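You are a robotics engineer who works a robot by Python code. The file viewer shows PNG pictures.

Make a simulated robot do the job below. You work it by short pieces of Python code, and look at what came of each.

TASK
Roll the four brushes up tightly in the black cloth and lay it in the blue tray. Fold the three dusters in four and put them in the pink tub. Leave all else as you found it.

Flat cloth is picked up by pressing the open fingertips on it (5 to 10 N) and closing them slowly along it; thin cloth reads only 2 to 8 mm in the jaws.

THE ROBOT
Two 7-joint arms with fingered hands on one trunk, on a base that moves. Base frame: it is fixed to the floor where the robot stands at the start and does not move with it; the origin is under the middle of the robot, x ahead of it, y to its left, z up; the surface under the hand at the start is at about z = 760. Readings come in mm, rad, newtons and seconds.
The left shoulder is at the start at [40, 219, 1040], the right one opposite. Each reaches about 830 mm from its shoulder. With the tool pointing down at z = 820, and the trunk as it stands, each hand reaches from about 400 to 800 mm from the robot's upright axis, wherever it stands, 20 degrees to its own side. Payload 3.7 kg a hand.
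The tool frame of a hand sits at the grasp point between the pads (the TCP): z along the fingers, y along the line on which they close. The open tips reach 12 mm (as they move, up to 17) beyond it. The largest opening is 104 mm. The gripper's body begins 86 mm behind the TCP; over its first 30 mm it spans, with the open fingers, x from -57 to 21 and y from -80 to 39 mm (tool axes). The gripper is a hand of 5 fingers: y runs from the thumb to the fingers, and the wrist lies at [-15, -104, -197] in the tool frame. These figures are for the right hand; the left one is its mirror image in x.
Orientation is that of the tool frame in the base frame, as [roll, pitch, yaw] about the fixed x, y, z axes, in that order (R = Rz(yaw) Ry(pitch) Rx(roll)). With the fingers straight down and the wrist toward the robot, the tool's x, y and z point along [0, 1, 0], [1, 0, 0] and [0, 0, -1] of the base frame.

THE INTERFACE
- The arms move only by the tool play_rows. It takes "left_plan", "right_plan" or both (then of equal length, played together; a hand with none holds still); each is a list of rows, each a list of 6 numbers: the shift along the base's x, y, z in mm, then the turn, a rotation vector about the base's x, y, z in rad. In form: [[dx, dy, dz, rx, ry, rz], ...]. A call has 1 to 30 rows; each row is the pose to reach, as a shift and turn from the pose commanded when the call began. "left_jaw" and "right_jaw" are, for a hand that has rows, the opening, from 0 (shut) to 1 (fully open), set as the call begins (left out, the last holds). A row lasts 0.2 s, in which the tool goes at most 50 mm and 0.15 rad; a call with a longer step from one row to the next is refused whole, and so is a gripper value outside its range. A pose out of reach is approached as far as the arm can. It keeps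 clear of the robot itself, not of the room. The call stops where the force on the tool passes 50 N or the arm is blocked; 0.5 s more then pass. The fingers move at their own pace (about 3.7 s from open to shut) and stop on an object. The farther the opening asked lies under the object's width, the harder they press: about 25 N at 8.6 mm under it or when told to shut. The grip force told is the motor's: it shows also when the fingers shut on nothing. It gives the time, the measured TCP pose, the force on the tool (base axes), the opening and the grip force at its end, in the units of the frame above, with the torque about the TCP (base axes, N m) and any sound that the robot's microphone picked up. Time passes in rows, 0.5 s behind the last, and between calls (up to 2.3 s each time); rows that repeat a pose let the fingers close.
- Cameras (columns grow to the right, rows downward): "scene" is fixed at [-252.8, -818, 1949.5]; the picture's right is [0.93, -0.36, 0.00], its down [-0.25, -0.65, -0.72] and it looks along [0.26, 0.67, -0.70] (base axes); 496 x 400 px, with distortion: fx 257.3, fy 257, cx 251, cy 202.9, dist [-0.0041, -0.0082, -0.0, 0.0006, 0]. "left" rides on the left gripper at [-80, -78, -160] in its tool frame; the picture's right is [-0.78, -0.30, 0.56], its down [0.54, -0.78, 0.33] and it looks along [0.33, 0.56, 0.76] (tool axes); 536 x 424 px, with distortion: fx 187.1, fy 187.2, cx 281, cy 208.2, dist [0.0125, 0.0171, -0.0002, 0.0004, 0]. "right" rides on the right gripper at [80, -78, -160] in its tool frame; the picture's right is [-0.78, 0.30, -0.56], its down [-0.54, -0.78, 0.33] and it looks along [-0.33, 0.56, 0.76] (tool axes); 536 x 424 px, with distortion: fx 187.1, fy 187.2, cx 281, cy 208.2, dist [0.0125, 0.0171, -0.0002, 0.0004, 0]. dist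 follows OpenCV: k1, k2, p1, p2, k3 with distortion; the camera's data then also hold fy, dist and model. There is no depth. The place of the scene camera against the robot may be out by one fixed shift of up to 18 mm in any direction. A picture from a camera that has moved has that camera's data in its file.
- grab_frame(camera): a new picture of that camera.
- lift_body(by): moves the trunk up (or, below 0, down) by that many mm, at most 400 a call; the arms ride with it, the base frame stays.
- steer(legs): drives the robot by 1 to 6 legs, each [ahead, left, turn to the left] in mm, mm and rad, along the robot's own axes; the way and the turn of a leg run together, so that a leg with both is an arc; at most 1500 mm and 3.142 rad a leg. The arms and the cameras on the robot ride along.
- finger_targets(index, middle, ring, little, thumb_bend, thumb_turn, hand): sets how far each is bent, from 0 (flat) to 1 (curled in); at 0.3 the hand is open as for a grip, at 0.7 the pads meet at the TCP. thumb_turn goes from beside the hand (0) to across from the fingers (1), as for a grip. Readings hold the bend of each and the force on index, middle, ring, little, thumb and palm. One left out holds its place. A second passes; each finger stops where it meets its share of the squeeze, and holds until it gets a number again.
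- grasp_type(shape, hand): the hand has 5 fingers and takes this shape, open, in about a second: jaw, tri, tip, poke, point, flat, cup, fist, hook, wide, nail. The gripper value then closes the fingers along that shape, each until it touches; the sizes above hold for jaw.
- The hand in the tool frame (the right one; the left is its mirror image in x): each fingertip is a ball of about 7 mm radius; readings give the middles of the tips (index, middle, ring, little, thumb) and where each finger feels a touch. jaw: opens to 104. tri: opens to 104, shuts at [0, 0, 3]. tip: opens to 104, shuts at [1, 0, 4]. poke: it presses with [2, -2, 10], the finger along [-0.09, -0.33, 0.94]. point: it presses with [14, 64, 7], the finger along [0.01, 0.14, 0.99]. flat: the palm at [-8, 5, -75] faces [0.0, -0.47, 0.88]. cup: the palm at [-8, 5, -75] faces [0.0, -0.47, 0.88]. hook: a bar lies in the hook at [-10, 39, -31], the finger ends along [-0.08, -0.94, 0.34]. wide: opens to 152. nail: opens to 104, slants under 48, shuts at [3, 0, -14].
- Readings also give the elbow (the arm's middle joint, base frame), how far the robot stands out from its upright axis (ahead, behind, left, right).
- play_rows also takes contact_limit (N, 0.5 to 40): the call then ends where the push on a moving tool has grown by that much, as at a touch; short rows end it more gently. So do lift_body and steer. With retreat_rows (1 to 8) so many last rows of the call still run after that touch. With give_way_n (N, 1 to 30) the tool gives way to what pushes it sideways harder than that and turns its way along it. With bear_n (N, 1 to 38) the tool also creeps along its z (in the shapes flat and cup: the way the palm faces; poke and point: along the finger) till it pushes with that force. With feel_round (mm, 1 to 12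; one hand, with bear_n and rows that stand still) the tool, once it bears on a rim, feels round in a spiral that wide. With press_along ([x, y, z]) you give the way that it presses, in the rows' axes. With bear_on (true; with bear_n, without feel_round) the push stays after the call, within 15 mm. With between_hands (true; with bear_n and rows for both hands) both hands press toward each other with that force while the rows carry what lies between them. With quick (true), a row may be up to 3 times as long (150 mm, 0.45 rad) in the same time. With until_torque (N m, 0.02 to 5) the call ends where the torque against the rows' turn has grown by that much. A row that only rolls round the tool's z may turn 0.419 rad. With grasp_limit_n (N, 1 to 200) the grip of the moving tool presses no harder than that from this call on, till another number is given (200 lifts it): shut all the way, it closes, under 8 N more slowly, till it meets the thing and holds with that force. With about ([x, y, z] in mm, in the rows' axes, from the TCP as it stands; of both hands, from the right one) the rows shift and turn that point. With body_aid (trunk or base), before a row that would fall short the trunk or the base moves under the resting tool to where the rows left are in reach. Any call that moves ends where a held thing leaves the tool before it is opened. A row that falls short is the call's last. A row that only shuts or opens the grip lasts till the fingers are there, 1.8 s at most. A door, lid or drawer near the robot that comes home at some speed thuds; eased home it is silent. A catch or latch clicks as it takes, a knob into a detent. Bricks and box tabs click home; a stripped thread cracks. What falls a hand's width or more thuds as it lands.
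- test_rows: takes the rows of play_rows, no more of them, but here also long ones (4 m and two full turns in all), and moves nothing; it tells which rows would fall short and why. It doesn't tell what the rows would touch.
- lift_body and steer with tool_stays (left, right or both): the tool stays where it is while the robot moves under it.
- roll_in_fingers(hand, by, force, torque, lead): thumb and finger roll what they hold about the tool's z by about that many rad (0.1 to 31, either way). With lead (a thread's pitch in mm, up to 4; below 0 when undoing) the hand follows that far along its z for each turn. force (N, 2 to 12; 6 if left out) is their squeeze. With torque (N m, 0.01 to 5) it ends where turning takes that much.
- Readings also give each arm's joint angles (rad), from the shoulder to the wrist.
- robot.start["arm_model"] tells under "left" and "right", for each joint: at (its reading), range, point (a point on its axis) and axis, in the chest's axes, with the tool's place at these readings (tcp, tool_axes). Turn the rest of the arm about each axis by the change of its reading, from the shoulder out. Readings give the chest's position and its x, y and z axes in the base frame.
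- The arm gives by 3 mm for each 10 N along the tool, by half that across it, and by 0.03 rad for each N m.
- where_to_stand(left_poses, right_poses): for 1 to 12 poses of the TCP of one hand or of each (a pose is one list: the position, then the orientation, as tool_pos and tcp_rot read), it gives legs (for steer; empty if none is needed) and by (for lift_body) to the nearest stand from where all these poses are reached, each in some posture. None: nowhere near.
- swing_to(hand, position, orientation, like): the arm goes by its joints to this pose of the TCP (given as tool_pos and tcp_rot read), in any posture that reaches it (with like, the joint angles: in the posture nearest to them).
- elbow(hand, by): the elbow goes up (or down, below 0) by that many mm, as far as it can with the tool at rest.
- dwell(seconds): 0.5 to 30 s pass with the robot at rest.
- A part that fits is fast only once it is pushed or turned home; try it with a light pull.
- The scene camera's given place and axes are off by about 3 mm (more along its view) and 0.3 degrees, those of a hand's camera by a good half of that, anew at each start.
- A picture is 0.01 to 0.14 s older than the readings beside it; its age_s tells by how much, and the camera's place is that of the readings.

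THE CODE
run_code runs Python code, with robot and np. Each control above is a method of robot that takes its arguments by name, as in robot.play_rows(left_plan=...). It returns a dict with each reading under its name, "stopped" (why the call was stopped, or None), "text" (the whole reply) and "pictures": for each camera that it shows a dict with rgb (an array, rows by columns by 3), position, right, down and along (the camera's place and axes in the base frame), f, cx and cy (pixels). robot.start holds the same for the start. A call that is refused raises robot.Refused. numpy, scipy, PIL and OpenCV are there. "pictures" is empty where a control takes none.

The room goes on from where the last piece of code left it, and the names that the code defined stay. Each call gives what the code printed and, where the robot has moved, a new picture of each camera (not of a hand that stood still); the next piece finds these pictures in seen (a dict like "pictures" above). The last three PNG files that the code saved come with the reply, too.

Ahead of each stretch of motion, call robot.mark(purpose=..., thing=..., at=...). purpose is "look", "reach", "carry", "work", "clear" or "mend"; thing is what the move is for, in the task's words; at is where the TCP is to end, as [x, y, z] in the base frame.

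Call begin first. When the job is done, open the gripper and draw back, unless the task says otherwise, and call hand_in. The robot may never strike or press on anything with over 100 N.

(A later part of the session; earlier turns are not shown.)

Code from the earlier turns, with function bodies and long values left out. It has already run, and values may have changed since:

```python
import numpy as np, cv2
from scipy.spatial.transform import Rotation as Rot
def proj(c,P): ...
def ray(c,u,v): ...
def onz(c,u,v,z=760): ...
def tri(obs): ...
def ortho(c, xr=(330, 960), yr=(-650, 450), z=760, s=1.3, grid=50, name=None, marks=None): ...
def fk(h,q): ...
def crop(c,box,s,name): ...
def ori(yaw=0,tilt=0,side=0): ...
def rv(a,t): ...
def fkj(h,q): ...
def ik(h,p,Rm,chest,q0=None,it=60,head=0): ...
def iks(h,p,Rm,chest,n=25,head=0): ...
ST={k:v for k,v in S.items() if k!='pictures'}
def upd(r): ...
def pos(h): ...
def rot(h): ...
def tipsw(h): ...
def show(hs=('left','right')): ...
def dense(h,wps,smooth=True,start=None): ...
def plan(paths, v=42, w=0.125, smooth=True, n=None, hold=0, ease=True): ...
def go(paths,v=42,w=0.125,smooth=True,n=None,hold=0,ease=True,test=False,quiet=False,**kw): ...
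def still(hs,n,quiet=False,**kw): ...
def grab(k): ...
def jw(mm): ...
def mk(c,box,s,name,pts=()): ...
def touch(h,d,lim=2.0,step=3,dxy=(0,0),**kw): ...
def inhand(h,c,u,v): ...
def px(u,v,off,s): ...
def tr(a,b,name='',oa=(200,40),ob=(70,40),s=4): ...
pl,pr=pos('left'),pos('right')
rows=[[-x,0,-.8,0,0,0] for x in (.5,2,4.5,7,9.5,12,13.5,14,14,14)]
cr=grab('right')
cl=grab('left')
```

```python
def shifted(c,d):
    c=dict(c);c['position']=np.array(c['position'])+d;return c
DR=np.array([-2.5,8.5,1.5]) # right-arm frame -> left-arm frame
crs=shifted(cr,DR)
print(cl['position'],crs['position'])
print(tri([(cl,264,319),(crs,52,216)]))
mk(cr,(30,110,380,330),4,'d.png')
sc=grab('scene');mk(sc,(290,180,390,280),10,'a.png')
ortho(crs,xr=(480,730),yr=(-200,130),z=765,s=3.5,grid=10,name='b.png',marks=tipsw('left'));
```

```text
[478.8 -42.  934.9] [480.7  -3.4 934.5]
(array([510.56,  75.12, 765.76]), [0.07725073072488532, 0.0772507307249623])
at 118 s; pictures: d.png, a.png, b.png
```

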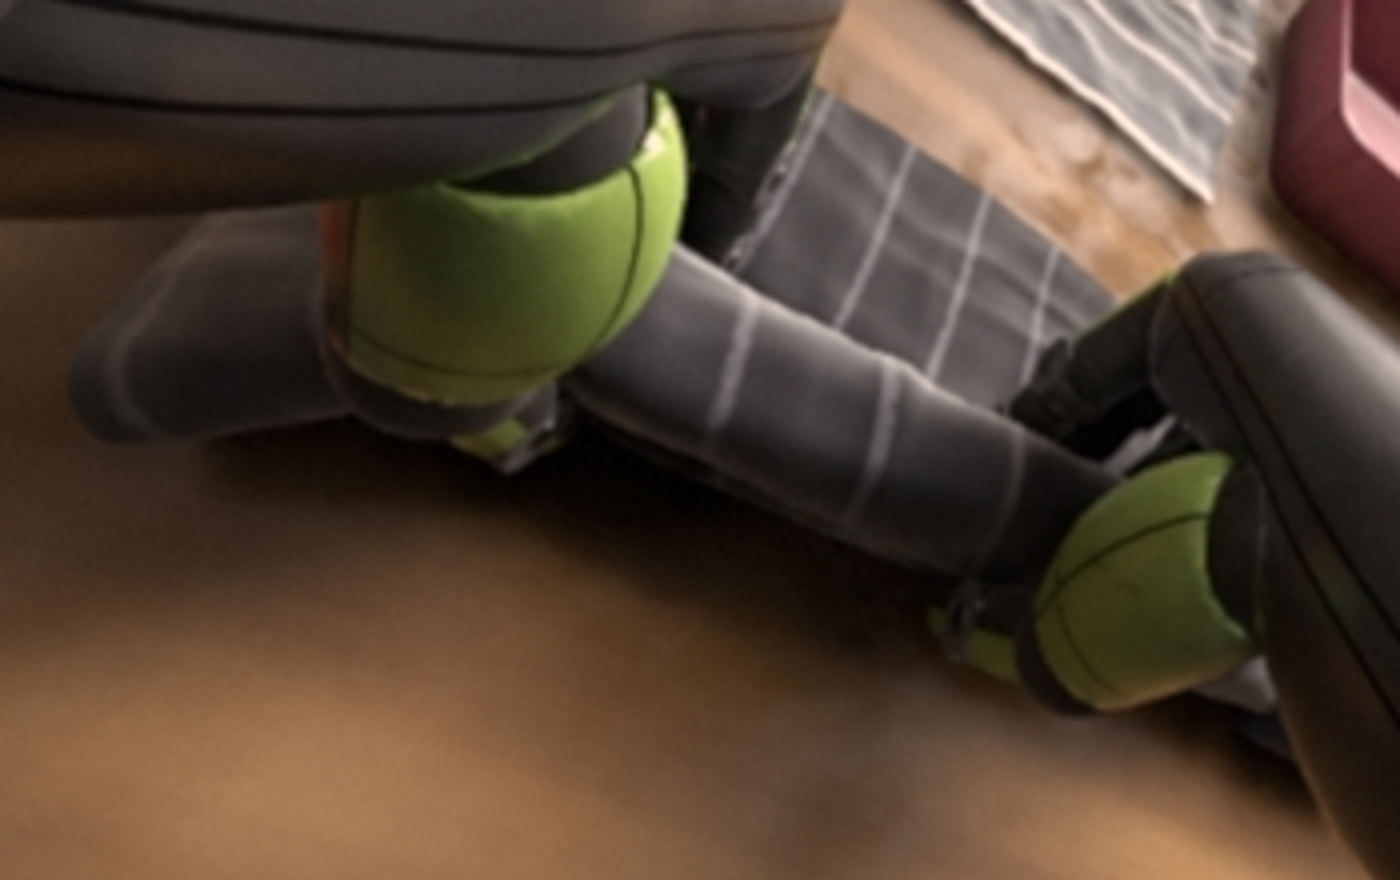

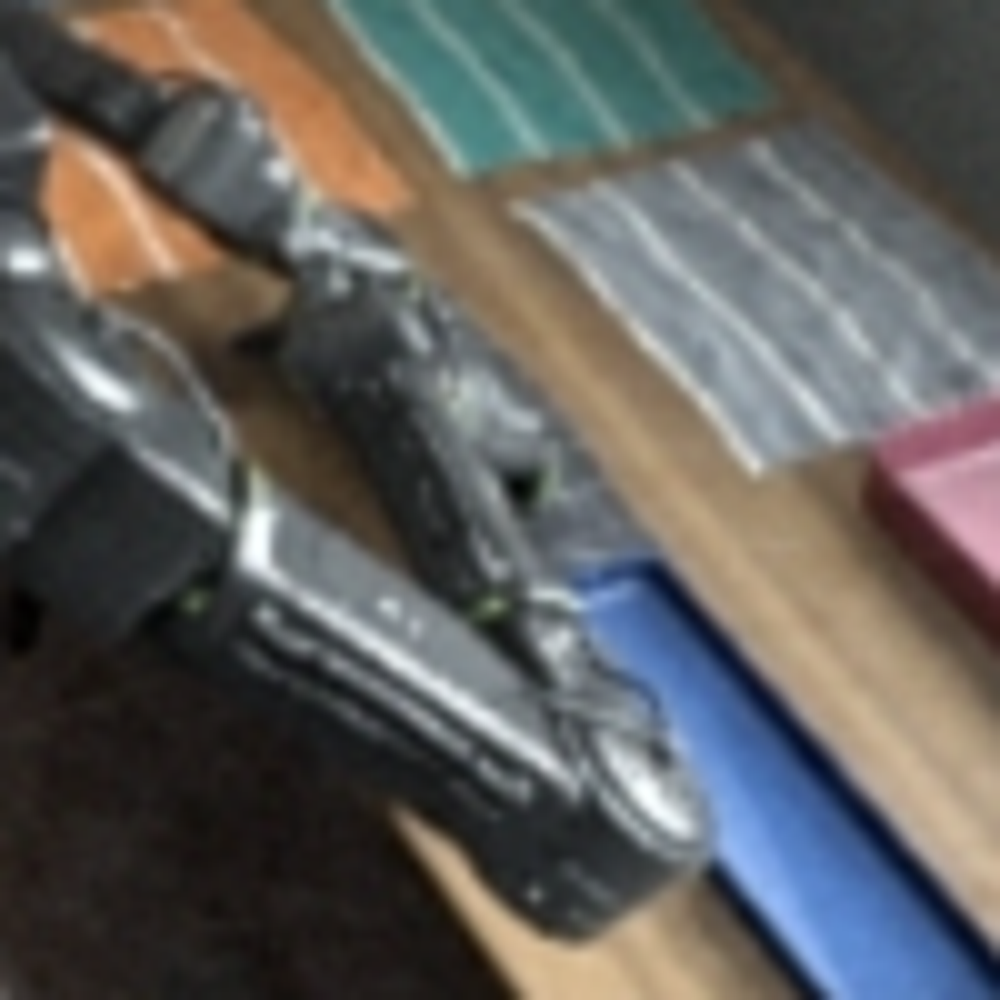

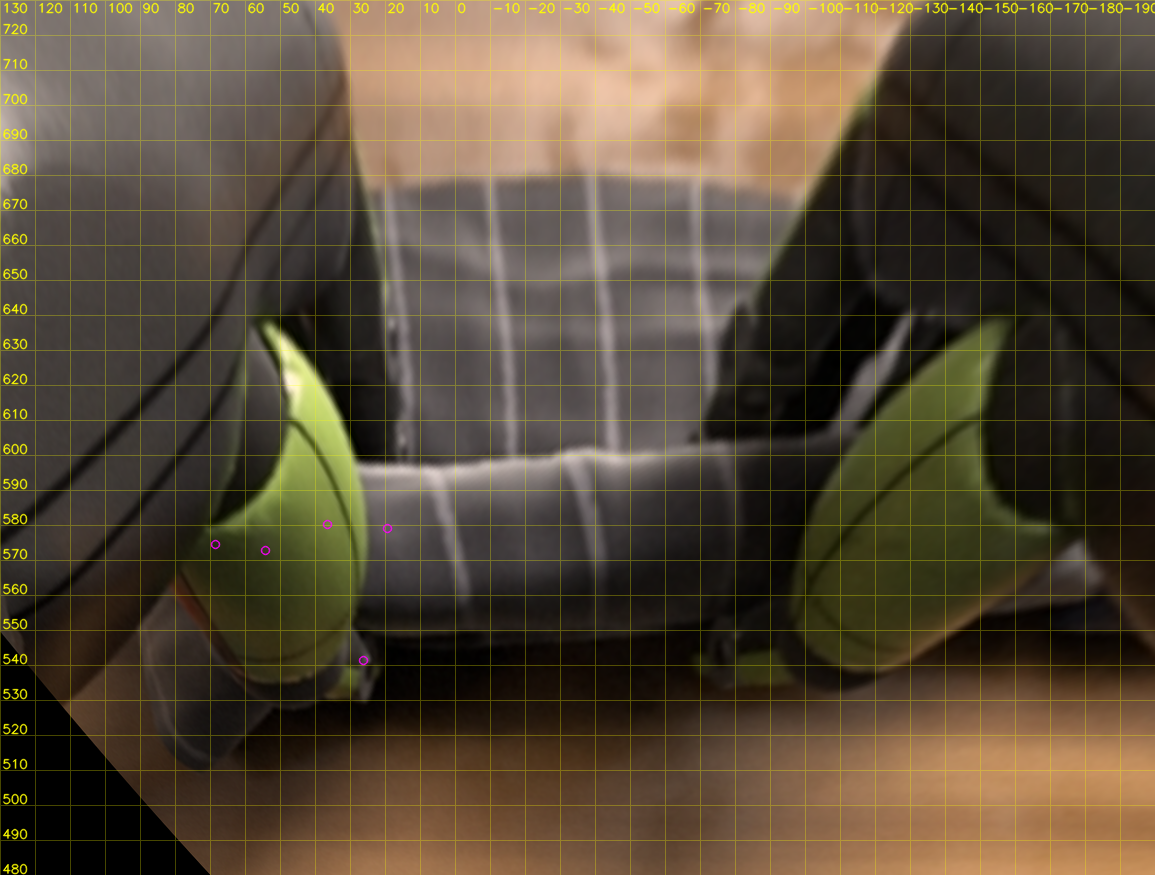

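```python
robot.mark(purpose='work',thing='black cloth: draw the wrap tight',at=[561,-14,778])
r=upd(robot.play_rows(left_plan=[[0,0,1,0,0,0],[0,0,3,0,0,0]],left_jaw=jw(44)))
r=go({'left':[([564,10,779],ori(0,0,-4)),([563,-12,778],ori(1,0,-4))]},v=12)
cr=grab('right');cl=grab('left')
mk(cr,(30,110,380,330),4,'d.png');mk(cl,(200,100,530,330),4,'c.png')
ortho(shifted(cr,DR),xr=(480,730),yr=(-200,130),z=765,s=3.5,grid=10,name='b.png',marks=tipsw('left'));
```

```text
t 119.8 stopped: None | base [121.0, -0.7, -0.001] chest z 1150.5
  left [563.6 -11.9 778.3] side/tilt/yaw [-3.9 -0.1  0.8] F [0.1, -0.1, -0.1] w 42.6 gf 0.0 ff [0.0, 0.1, 0.0, 0.0, 0.0, 0.1]
     q [0.75, 0.3, -1.257, 1.855, 0.201, -1.557, 1.323] tips [[592.0, -17.0, 774.0], [592.0, -0.0, 774.0], [593.0, 16.0, 776.0], [533.0, -13.0, 776.0]]
  > left joints allow a turn about the tool's z of: [4.014, -0.349]
at 120 s; pictures: scene, left, d.png, c.png, b.png
```

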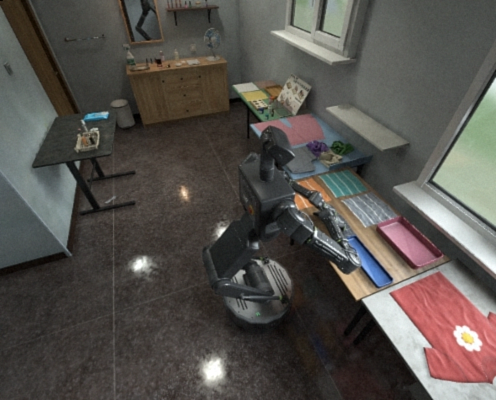

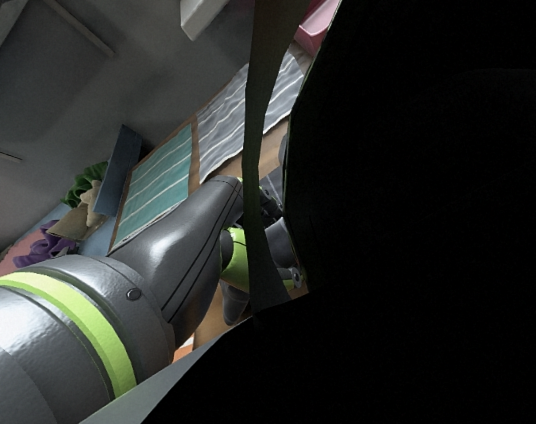

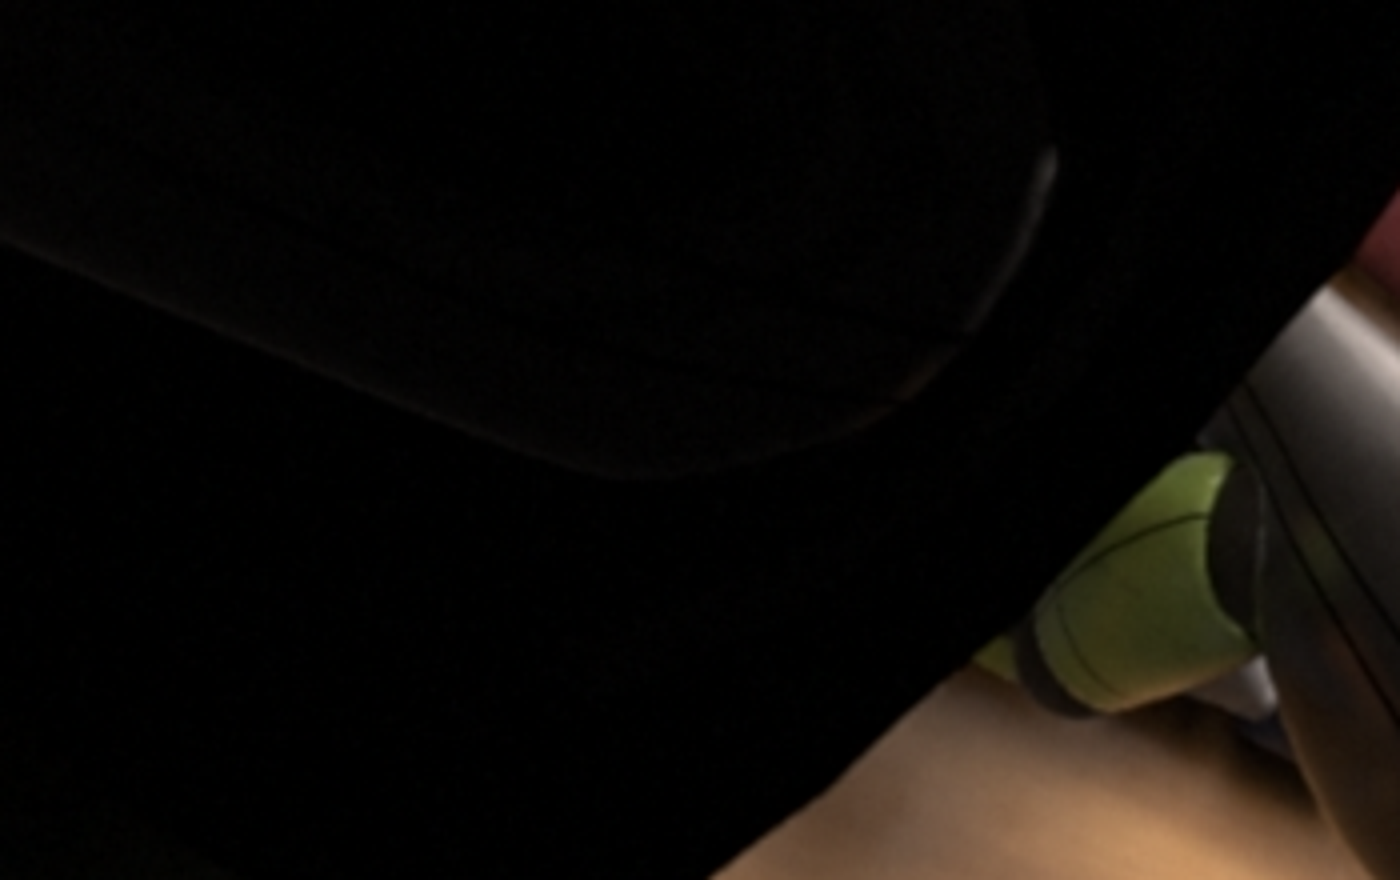

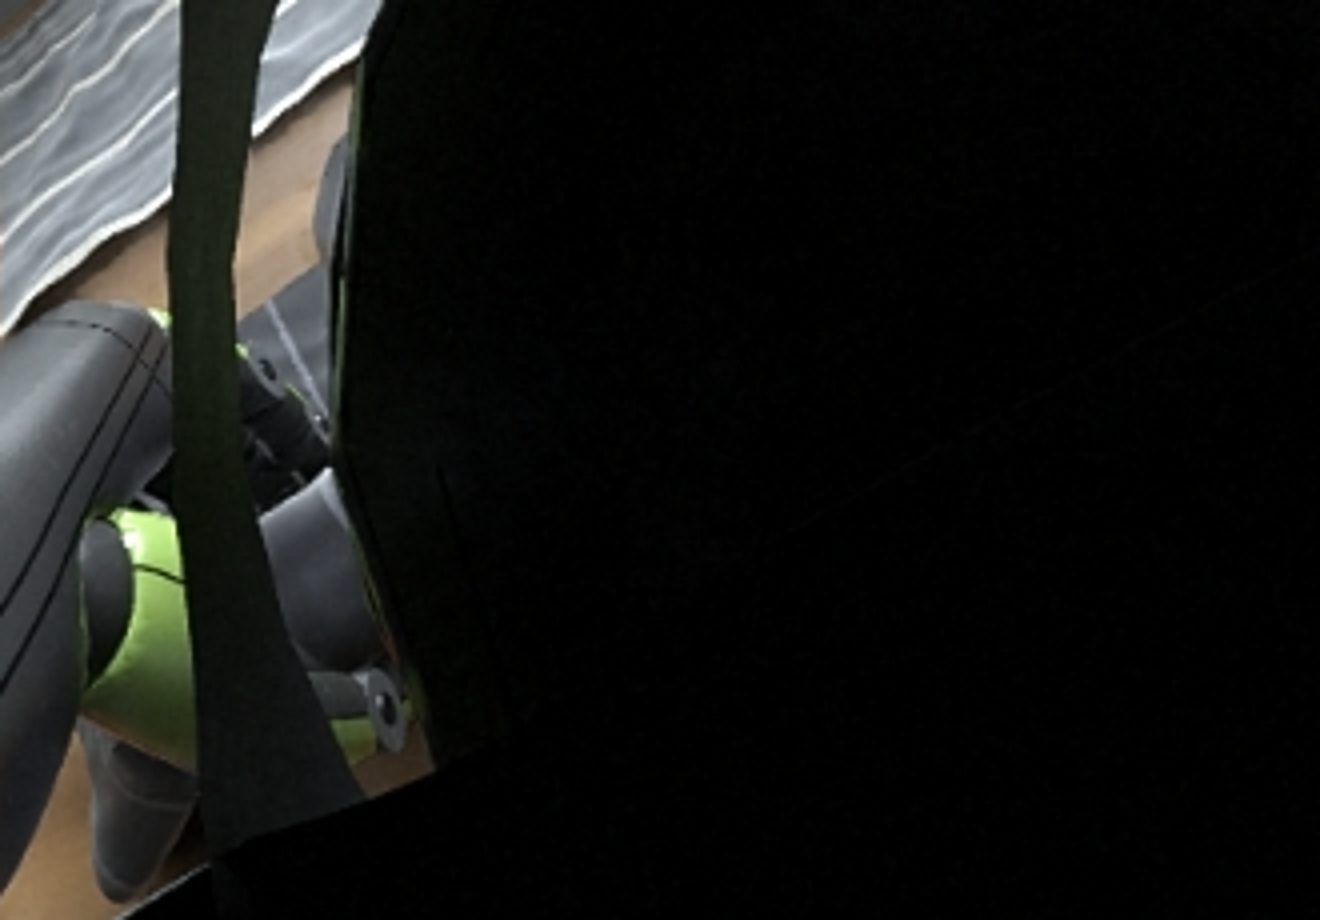

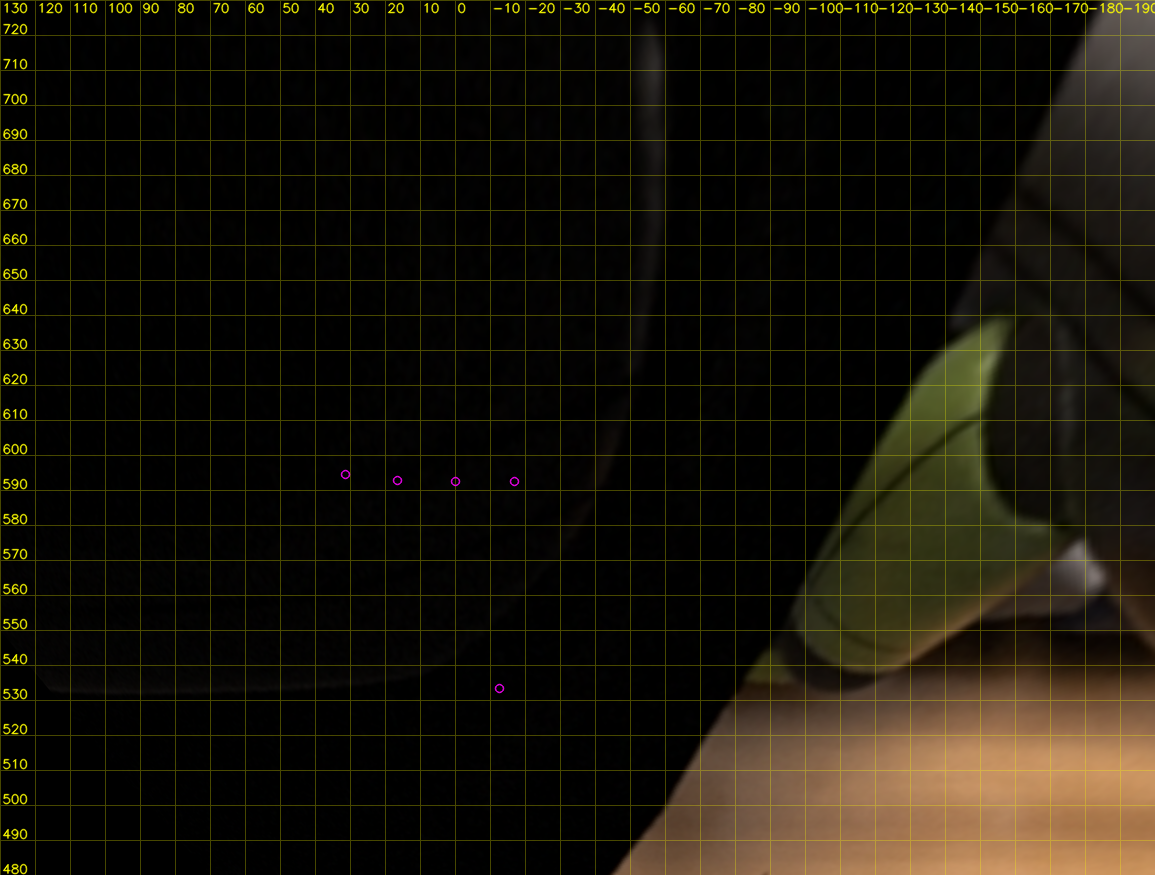

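```python
r=upd(robot.play_rows(left_plan=[[-1,0,-1,0,0,0]]*7,left_jaw=jw(20),grasp_limit_n=8));show()
print(ST['left_fingertips'],ST['left_bend'])
p=np.array([121,0,1150.])
for yw,sd in ((90,0),(75,0),(60,10)):
    print(yw,ik('right',[655,-28,772],ori(yw,0,sd),p,ST['right_joint angles']))
```

```text
t 121.7 stopped: None | base [121.0, -0.7, -0.001] chest z 1150.6
  left [562.3 -11.6 777.8] side/tilt/yaw [-3.8 -0.1  0.6] F [-1.0, 0.1, 1.1] w 19.8 gf 1.4 ff [0.1, 0.1, 0.1, 0.0, 1.8, 0.0]
     q [0.749, 0.302, -1.258, 1.859, 0.199, -1.555, 1.323] tips [[579.0, -17.0, 775.0], [578.0, -0.0, 772.0], [578.0, 16.0, 776.0], [542.0, -13.0, 774.0]]
  right [566.1 -82.4 771.1] side/tilt/yaw [ 3.8 -2.2 -1. ] F [0.3, 0.0, 2.9] w 12.5 gf 0.0 ff [0.1, 0.1, 0.2, 0.0, 0.1, 0.0]
     q [0.876, 0.628, -1.431, 2.007, 0.279, -1.372, 1.461] tips [[577.0, -76.0, 768.0], [576.0, -93.0, 767.0], [573.0, -111.0, 770.0], [548.0, -82.0, 768.0]]
  > left joints allow a turn about the tool's z of: [4.014, -0.349]
[[-5.6, 16.2, 2.9], [11.3, 15.9, 4.7], [27.4, 15.8, 0.0], [42.8, 15.8, -11.7], [-0.6, -20.8, 3.4]] [0.64, 0.64, 0.64, 0.65, 0.62, 1.0]
90 (np.float64(2.1467903179334535e-13), array([ 1.03,  0.3 , -1.15,  1.05,  1.57, -1.14, -1.06]), array([ 428.03, -295.92,  999.4 ]), 0.7046271681210747)
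75 (np.float64(2.136327338437826e-13), array([ 1.01,  0.39, -1.21,  1.22,  1.44, -0.97, -0.68]), array([ 418.79, -320.7 ,  997.99]), 0.7873160653370427)
60 (np.float64(1.762121961905805e-13), array([ 0.99,  0.39, -1.18,  1.2 ,  1.43, -0.96, -0.41]), array([ 415.03, -322.7 ,  993.09]), 0.7932101014921054)
at 122 s; pictures: scene, left
```

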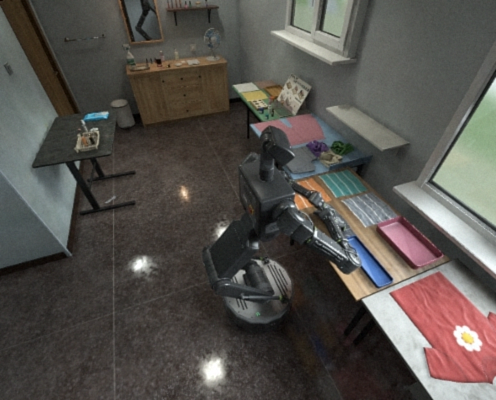

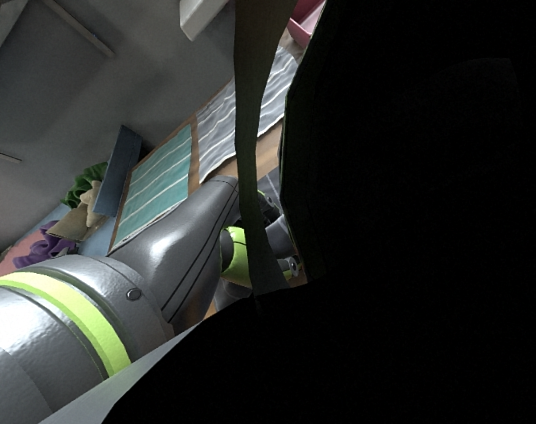

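```python
robot.mark(purpose='reach',thing='far end of the black cloth, to hold it down',at=[652,-24,771])
r=upd(robot.play_rows(right_plan=[[0,0,1.5,0,0,0],[0,0,3,0,0,0]],right_jaw=jw(60)))
r=go({'right':[([567,-88,800],ori(0,0,4)),([590,-105,828],ori(15,0,4)),([650,-95,825],ori(60,0,0)),([655,-45,800],ori(88,0,0))]},v=25,w=.135)
cr=grab('right');cl=grab('left')
mk(cl,(180,100,530,380),3,'c.png')
ortho(shifted(cr,DR),xr=(480,730),yr=(-200,130),z=762,s=3.5,grid=10,name='b.png',marks=tipsw('right')+DR)
ortho(cl,xr=(480,730),yr=(-200,130),z=762,s=3.5,grid=10,name='a.png',marks=tipsw('left'));
```

```text
t 126.0 stopped: None | base [121.0, -0.7, -0.001] chest z 1149.8
  right [655.  -44.  799.9] side/tilt/yaw [-0.1 -0.1 87.9] F [-0.1, 0.2, 0.2] w 59.1 gf 0.0 ff [0.1, 0.1, 0.0, 0.0, 0.0, 0.0]
     q [1.183, 0.429, -1.398, 1.194, 1.761, -1.016, -0.962] tips [[651.0, -6.0, 797.0], [667.0, -8.0, 796.0], [683.0, -8.0, 800.0], [654.0, -82.0, 797.0]]
  > right joints allow a turn about the tool's z of: [3.491, -0.873]
at 126 s; pictures: scene, right, left, c.png, b.png, a.png
```

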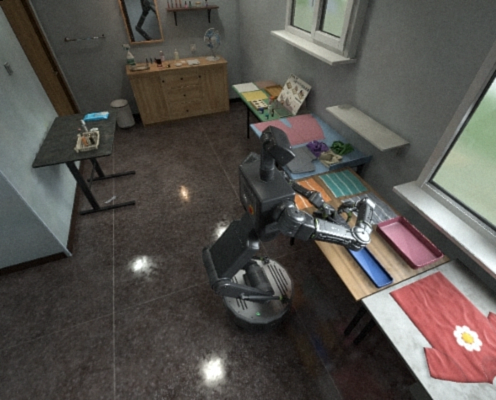

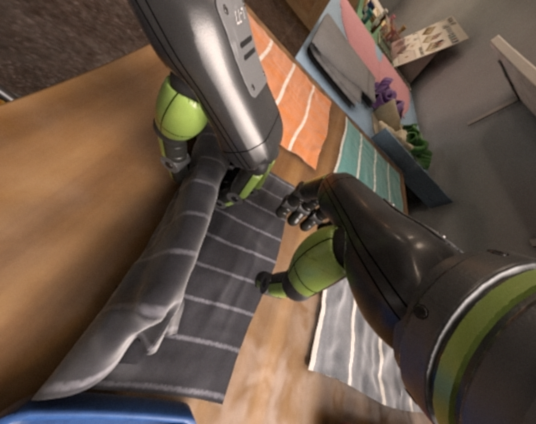

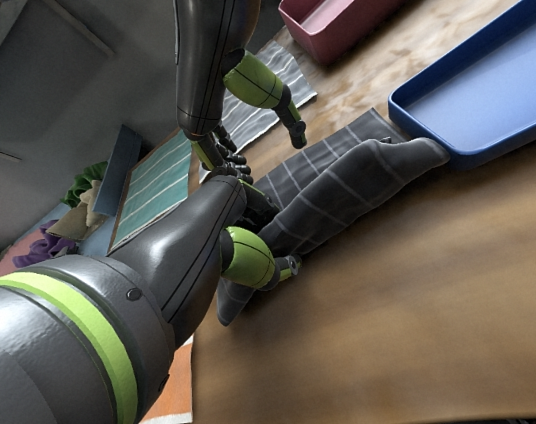

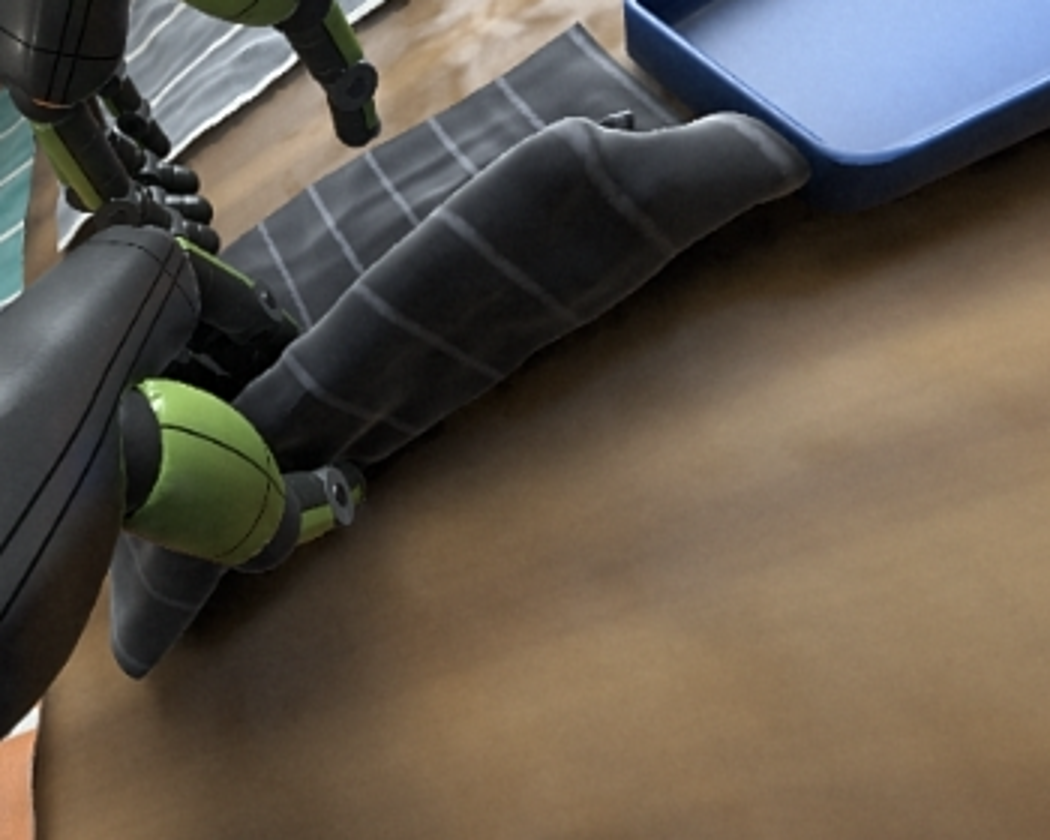

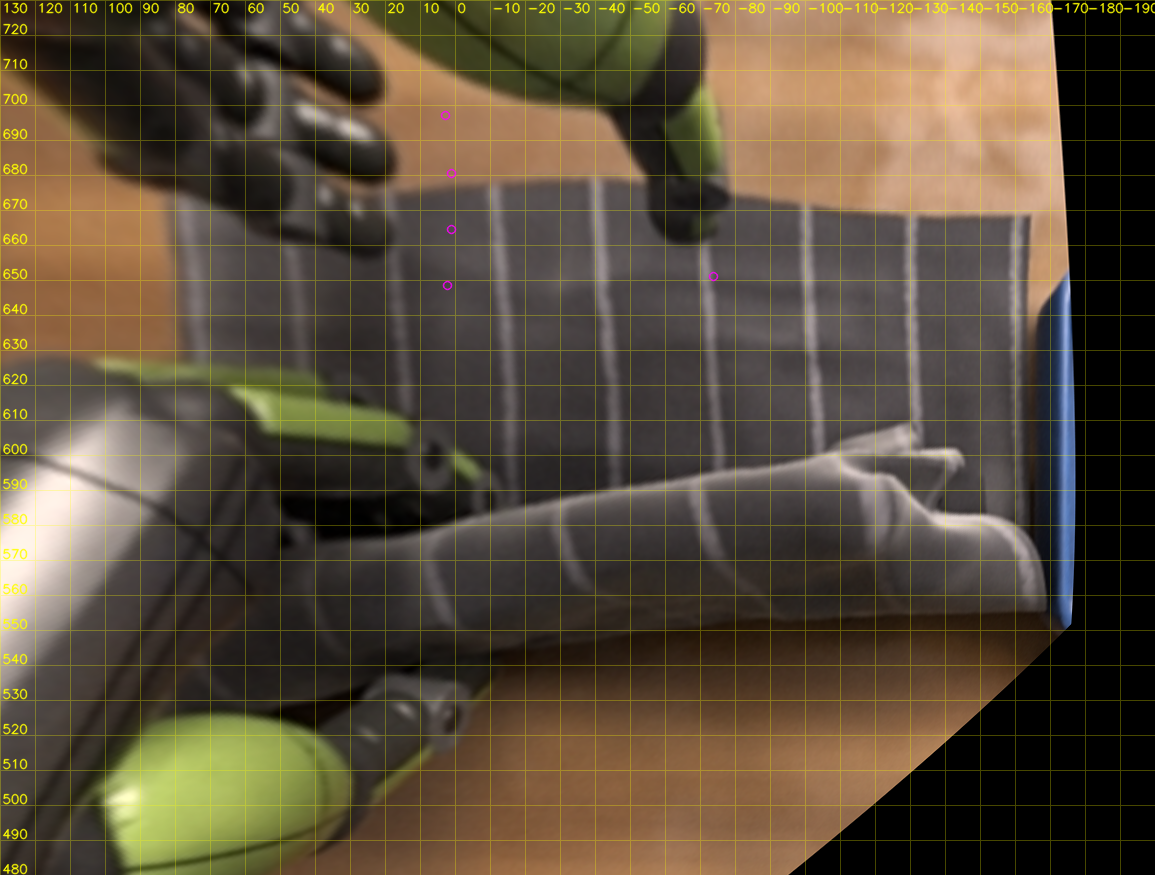

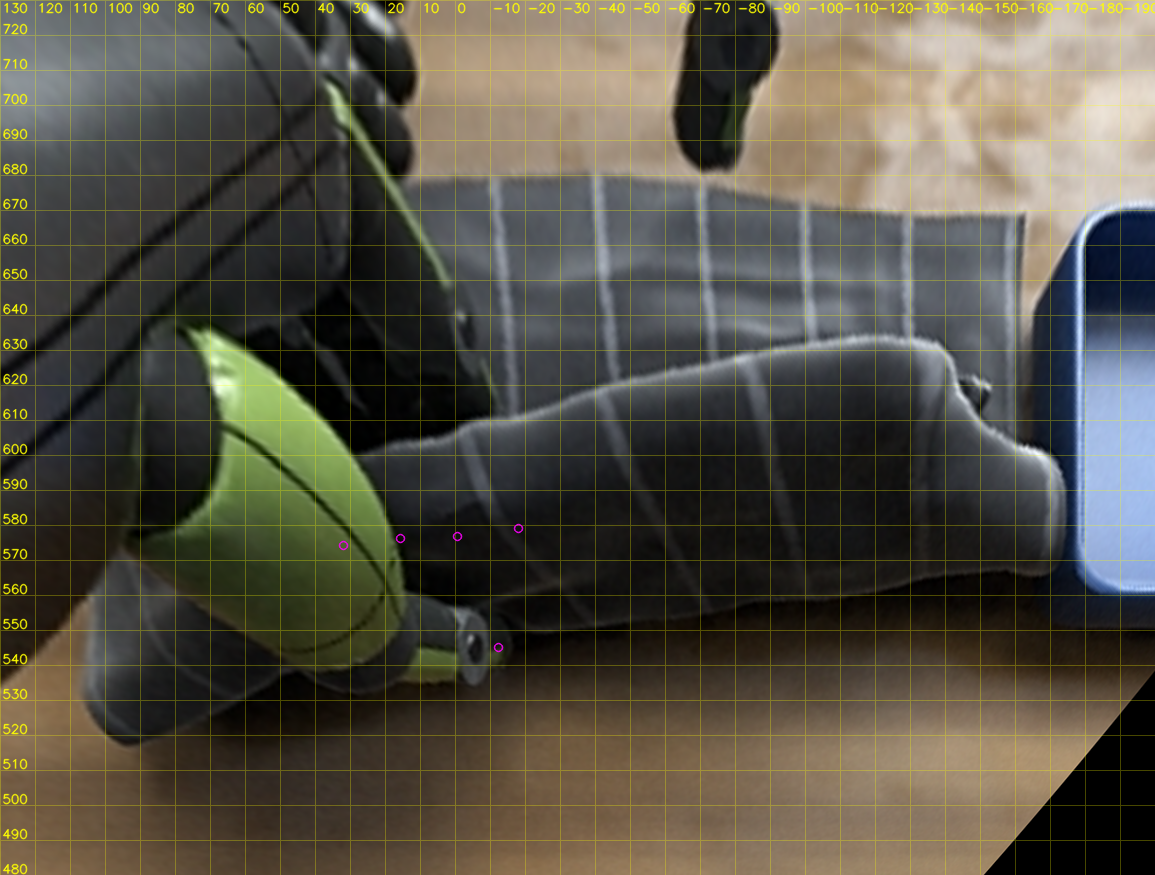

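```python
def turn(h,piv,deg,shift=(0,0,0),yaw=0,start=None):
    p,Rm=(pos(h),rot(h)) if start is None else start
    Q=(Rot.from_euler('z',yaw,degrees=True)*Rot.from_euler('y',deg,degrees=True)).as_matrix()
    piv=np.array(piv,float);return (piv+Q@(p-piv)+shift,Q@Rm)
robot.mark(purpose='work',thing='black cloth: roll it up',at=[585,-12,790])
r=go({'right':[([648,-85,820],ori(75,0,0)),([635,-135,830],ori(55,0,3))]},v=25,quiet=True)
pv=[566,-12,770]
r=go({'left':[turn('left',pv,15,(1,0,1.5),-2),turn('left',pv,32,(3,0,4),-5)]},v=8,w=.09)
cr=grab('right');cl=grab('left')
mk(cl,(180,60,530,380),3,'c.png');mk(cr,(0,60,400,424),3,'d.png')
ortho(shifted(cr,DR),xr=(480,730),yr=(-200,130),z=762,s=3.5,grid=10,name='b.png',marks=tipsw('left'));
```

```text
t 130.0 stopped: None | base [121.0, -0.7, -0.001] chest z 1150.2
  left [569.7 -12.2 782.6] side/tilt/yaw [-3.6 32.1 -3.7] F [0.3, -0.3, 0.1] w 12.5 gf 0.1 ff [0.1, 0.2, 0.0, 0.1, 0.0, 0.0]
     q [0.902, 0.161, -1.068, 1.414, 0.805, -1.67, 0.972] tips [[580.0, -19.0, 772.0], [579.0, -2.0, 773.0], [583.0, 14.0, 774.0], [554.0, -11.0, 789.0]]
  > left joints allow a turn about the tool's z of: [1.745, -1.222]
at 130 s; pictures: scene, right, left, c.png, d.png, b.png
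```

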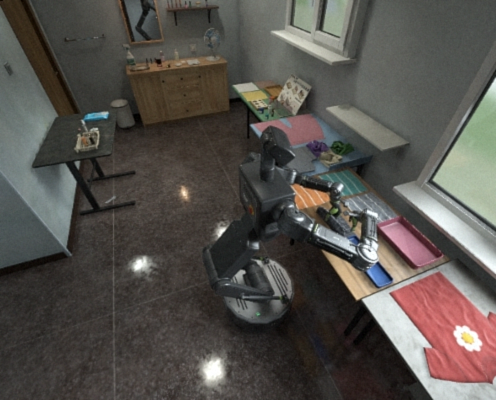

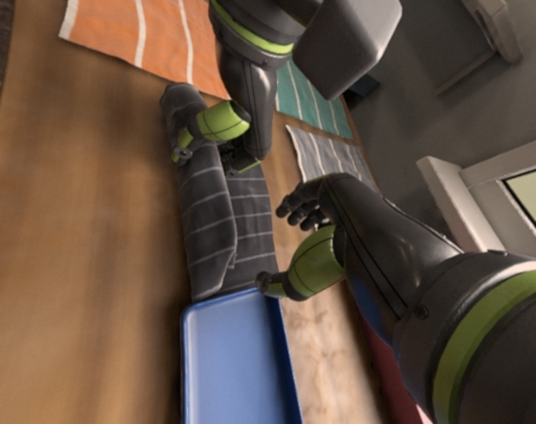

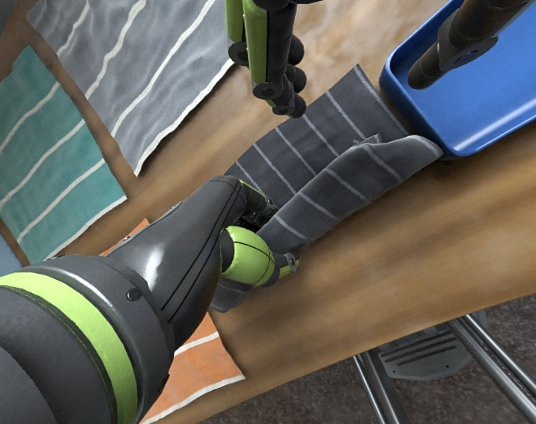

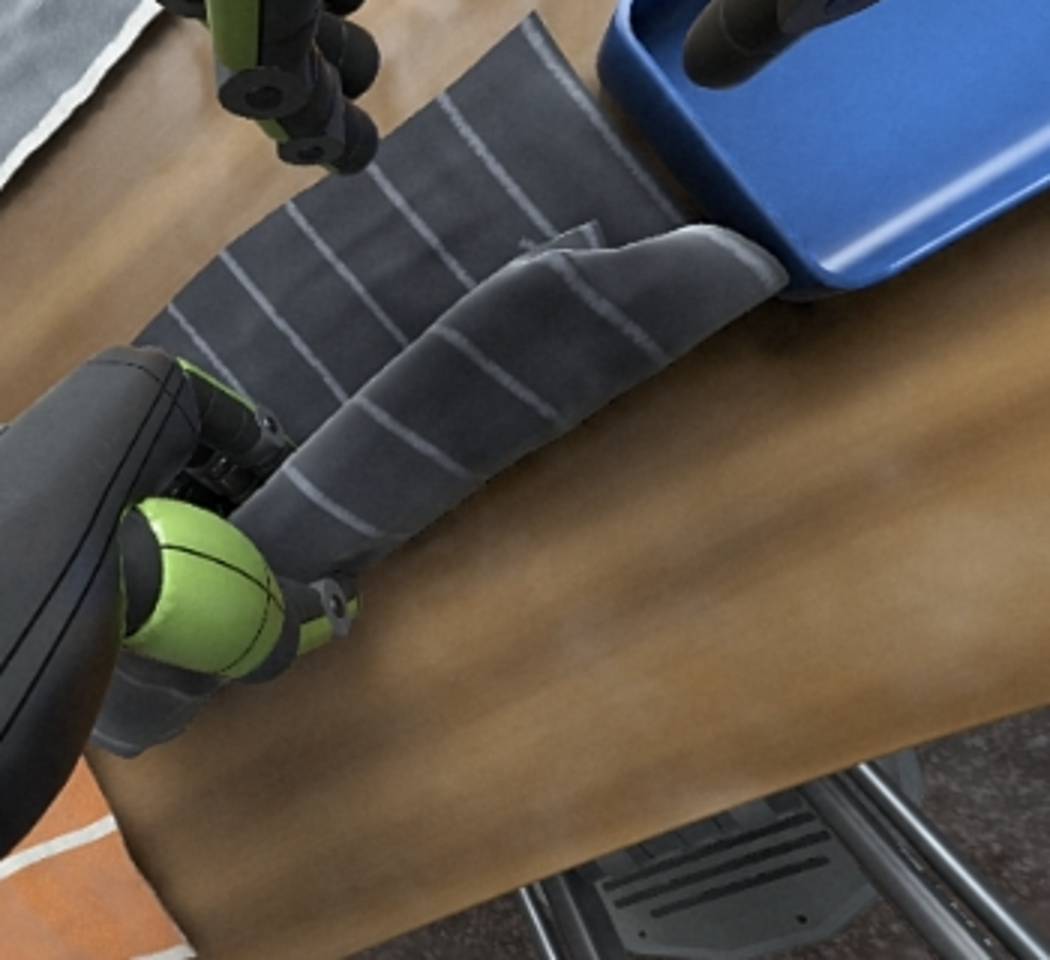

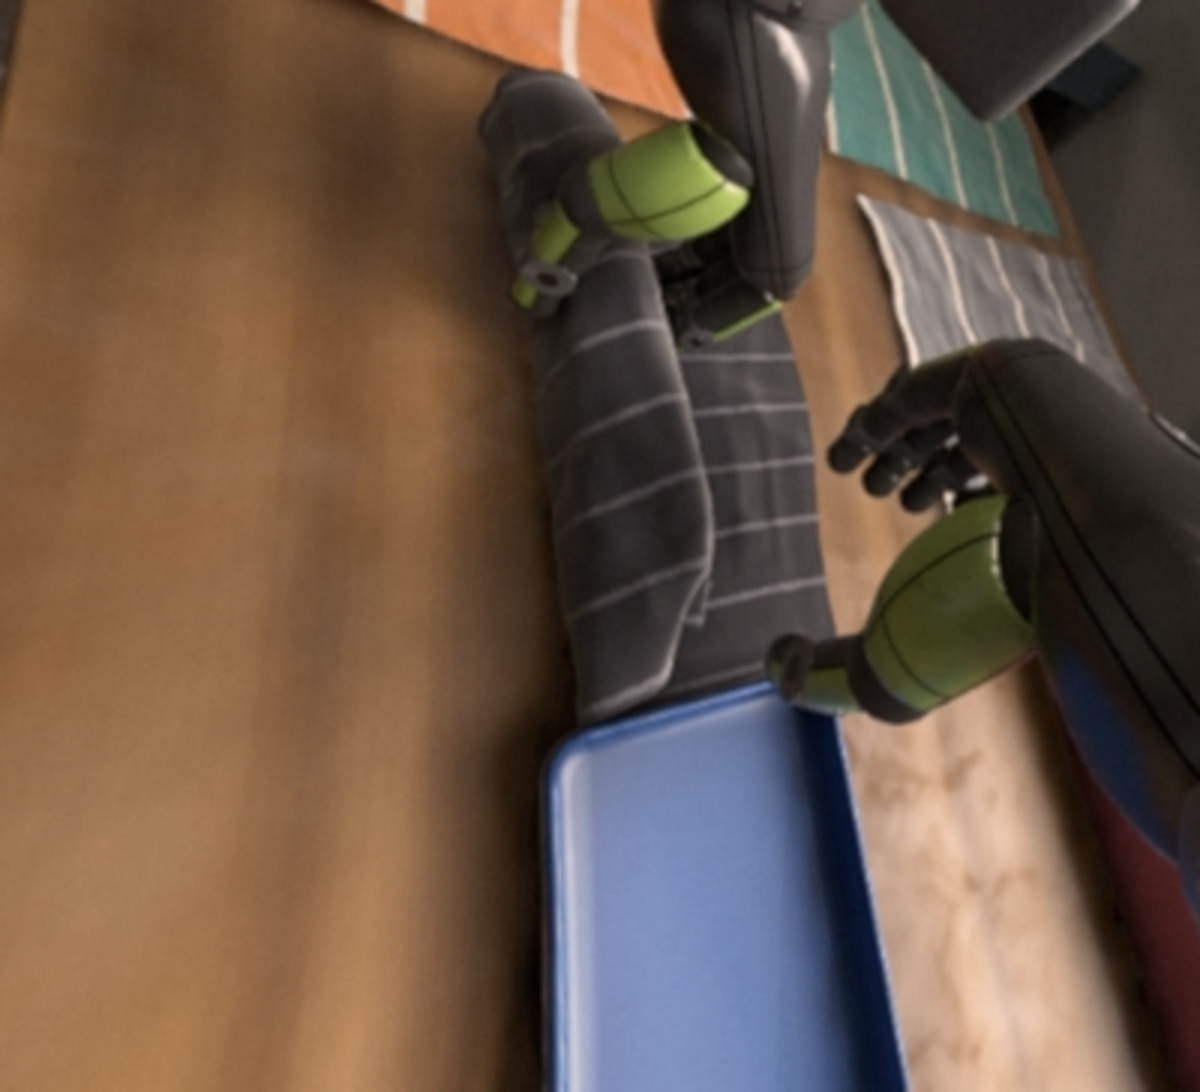

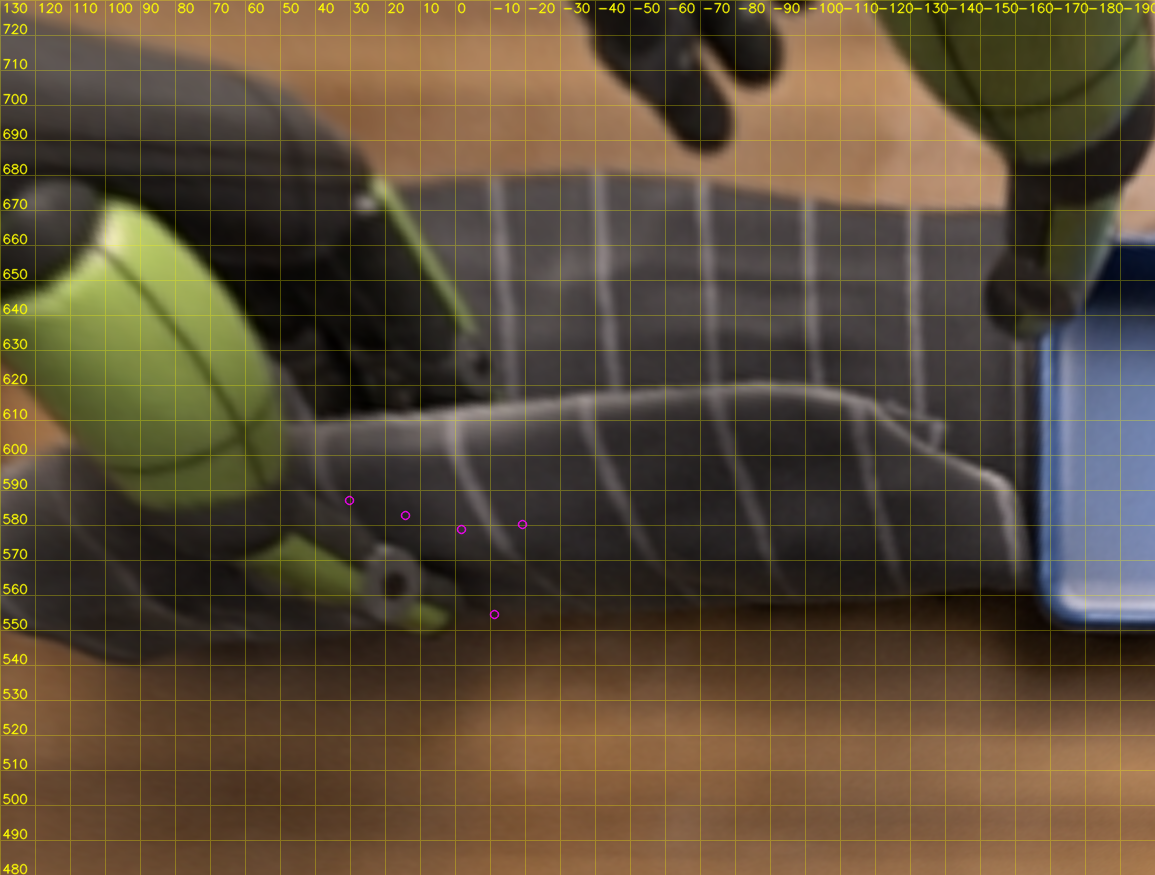

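```python
robot.mark(purpose='work',thing='black cloth: roll it up',at=[605,-12,800])
rows=[[4,0,2,0,0,0],[9,0,4,0,0,0],[15,0,5,0,0,0],[22,0,6,0,0,0],[29,0,8,0,0,0],[33,0,14,0,0,0],[34,0,24,0,0,0]]
r=upd(robot.play_rows(left_plan=rows,left_jaw=jw(42)));show()
cr=grab('right');cl=grab('left')
mk(cl,(180,60,530,380),3,'c.png')
ortho(shifted(cr,DR),xr=(500,730),yr=(-200,130),z=762,s=3.5,grid=10,name='b.png',marks=tipsw('left'))
ortho(cl,xr=(500,730),yr=(-200,130),z=762,s=3.5,grid=10,name='a.png',marks=tipsw('left'));print(cl['position'],cr['position']+DR)
```

```text
t 132.2 stopped: None | base [121.0, -0.7, -0.001] chest z 1150.2
  left [604.1 -12.5 806.5] side/tilt/yaw [-3.6 32.  -3.7] F [0.3, -0.3, -0.2] w 39.9 gf 0.0 ff [0.0, 0.1, 0.0, 0.1, 0.1, 0.0]
     q [0.984, 0.113, -1.035, 1.283, 0.833, -1.674, 0.897] tips [[625.0, -20.0, 788.0], [626.0, -4.0, 788.0], [629.0, 13.0, 790.0], [578.0, -10.0, 819.0]]
  right [ 635.8 -136.2  829.8] side/tilt/yaw [ 3.1 -0.2 55.2] F [-0.1, 0.3, 0.3] w 59.1 gf 0.0 ff [0.1, 0.1, 0.0, 0.1, 0.1, 0.0]
     q [1.215, 0.808, -1.459, 1.628, 1.492, -0.805, -0.204] tips [[653.0, -102.0, 827.0], [665.0, -112.0, 825.0], [679.0, -121.0, 828.0], [614.0, -168.0, 826.0]]
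  > left joints allow a turn about the tool's z of: [1.571, -1.222]
[621.3 -83.1 987.2] [ 530.2 -151.8  995.6]
at 132 s; pictures: scene, left, c.png, b.png, a.png
```

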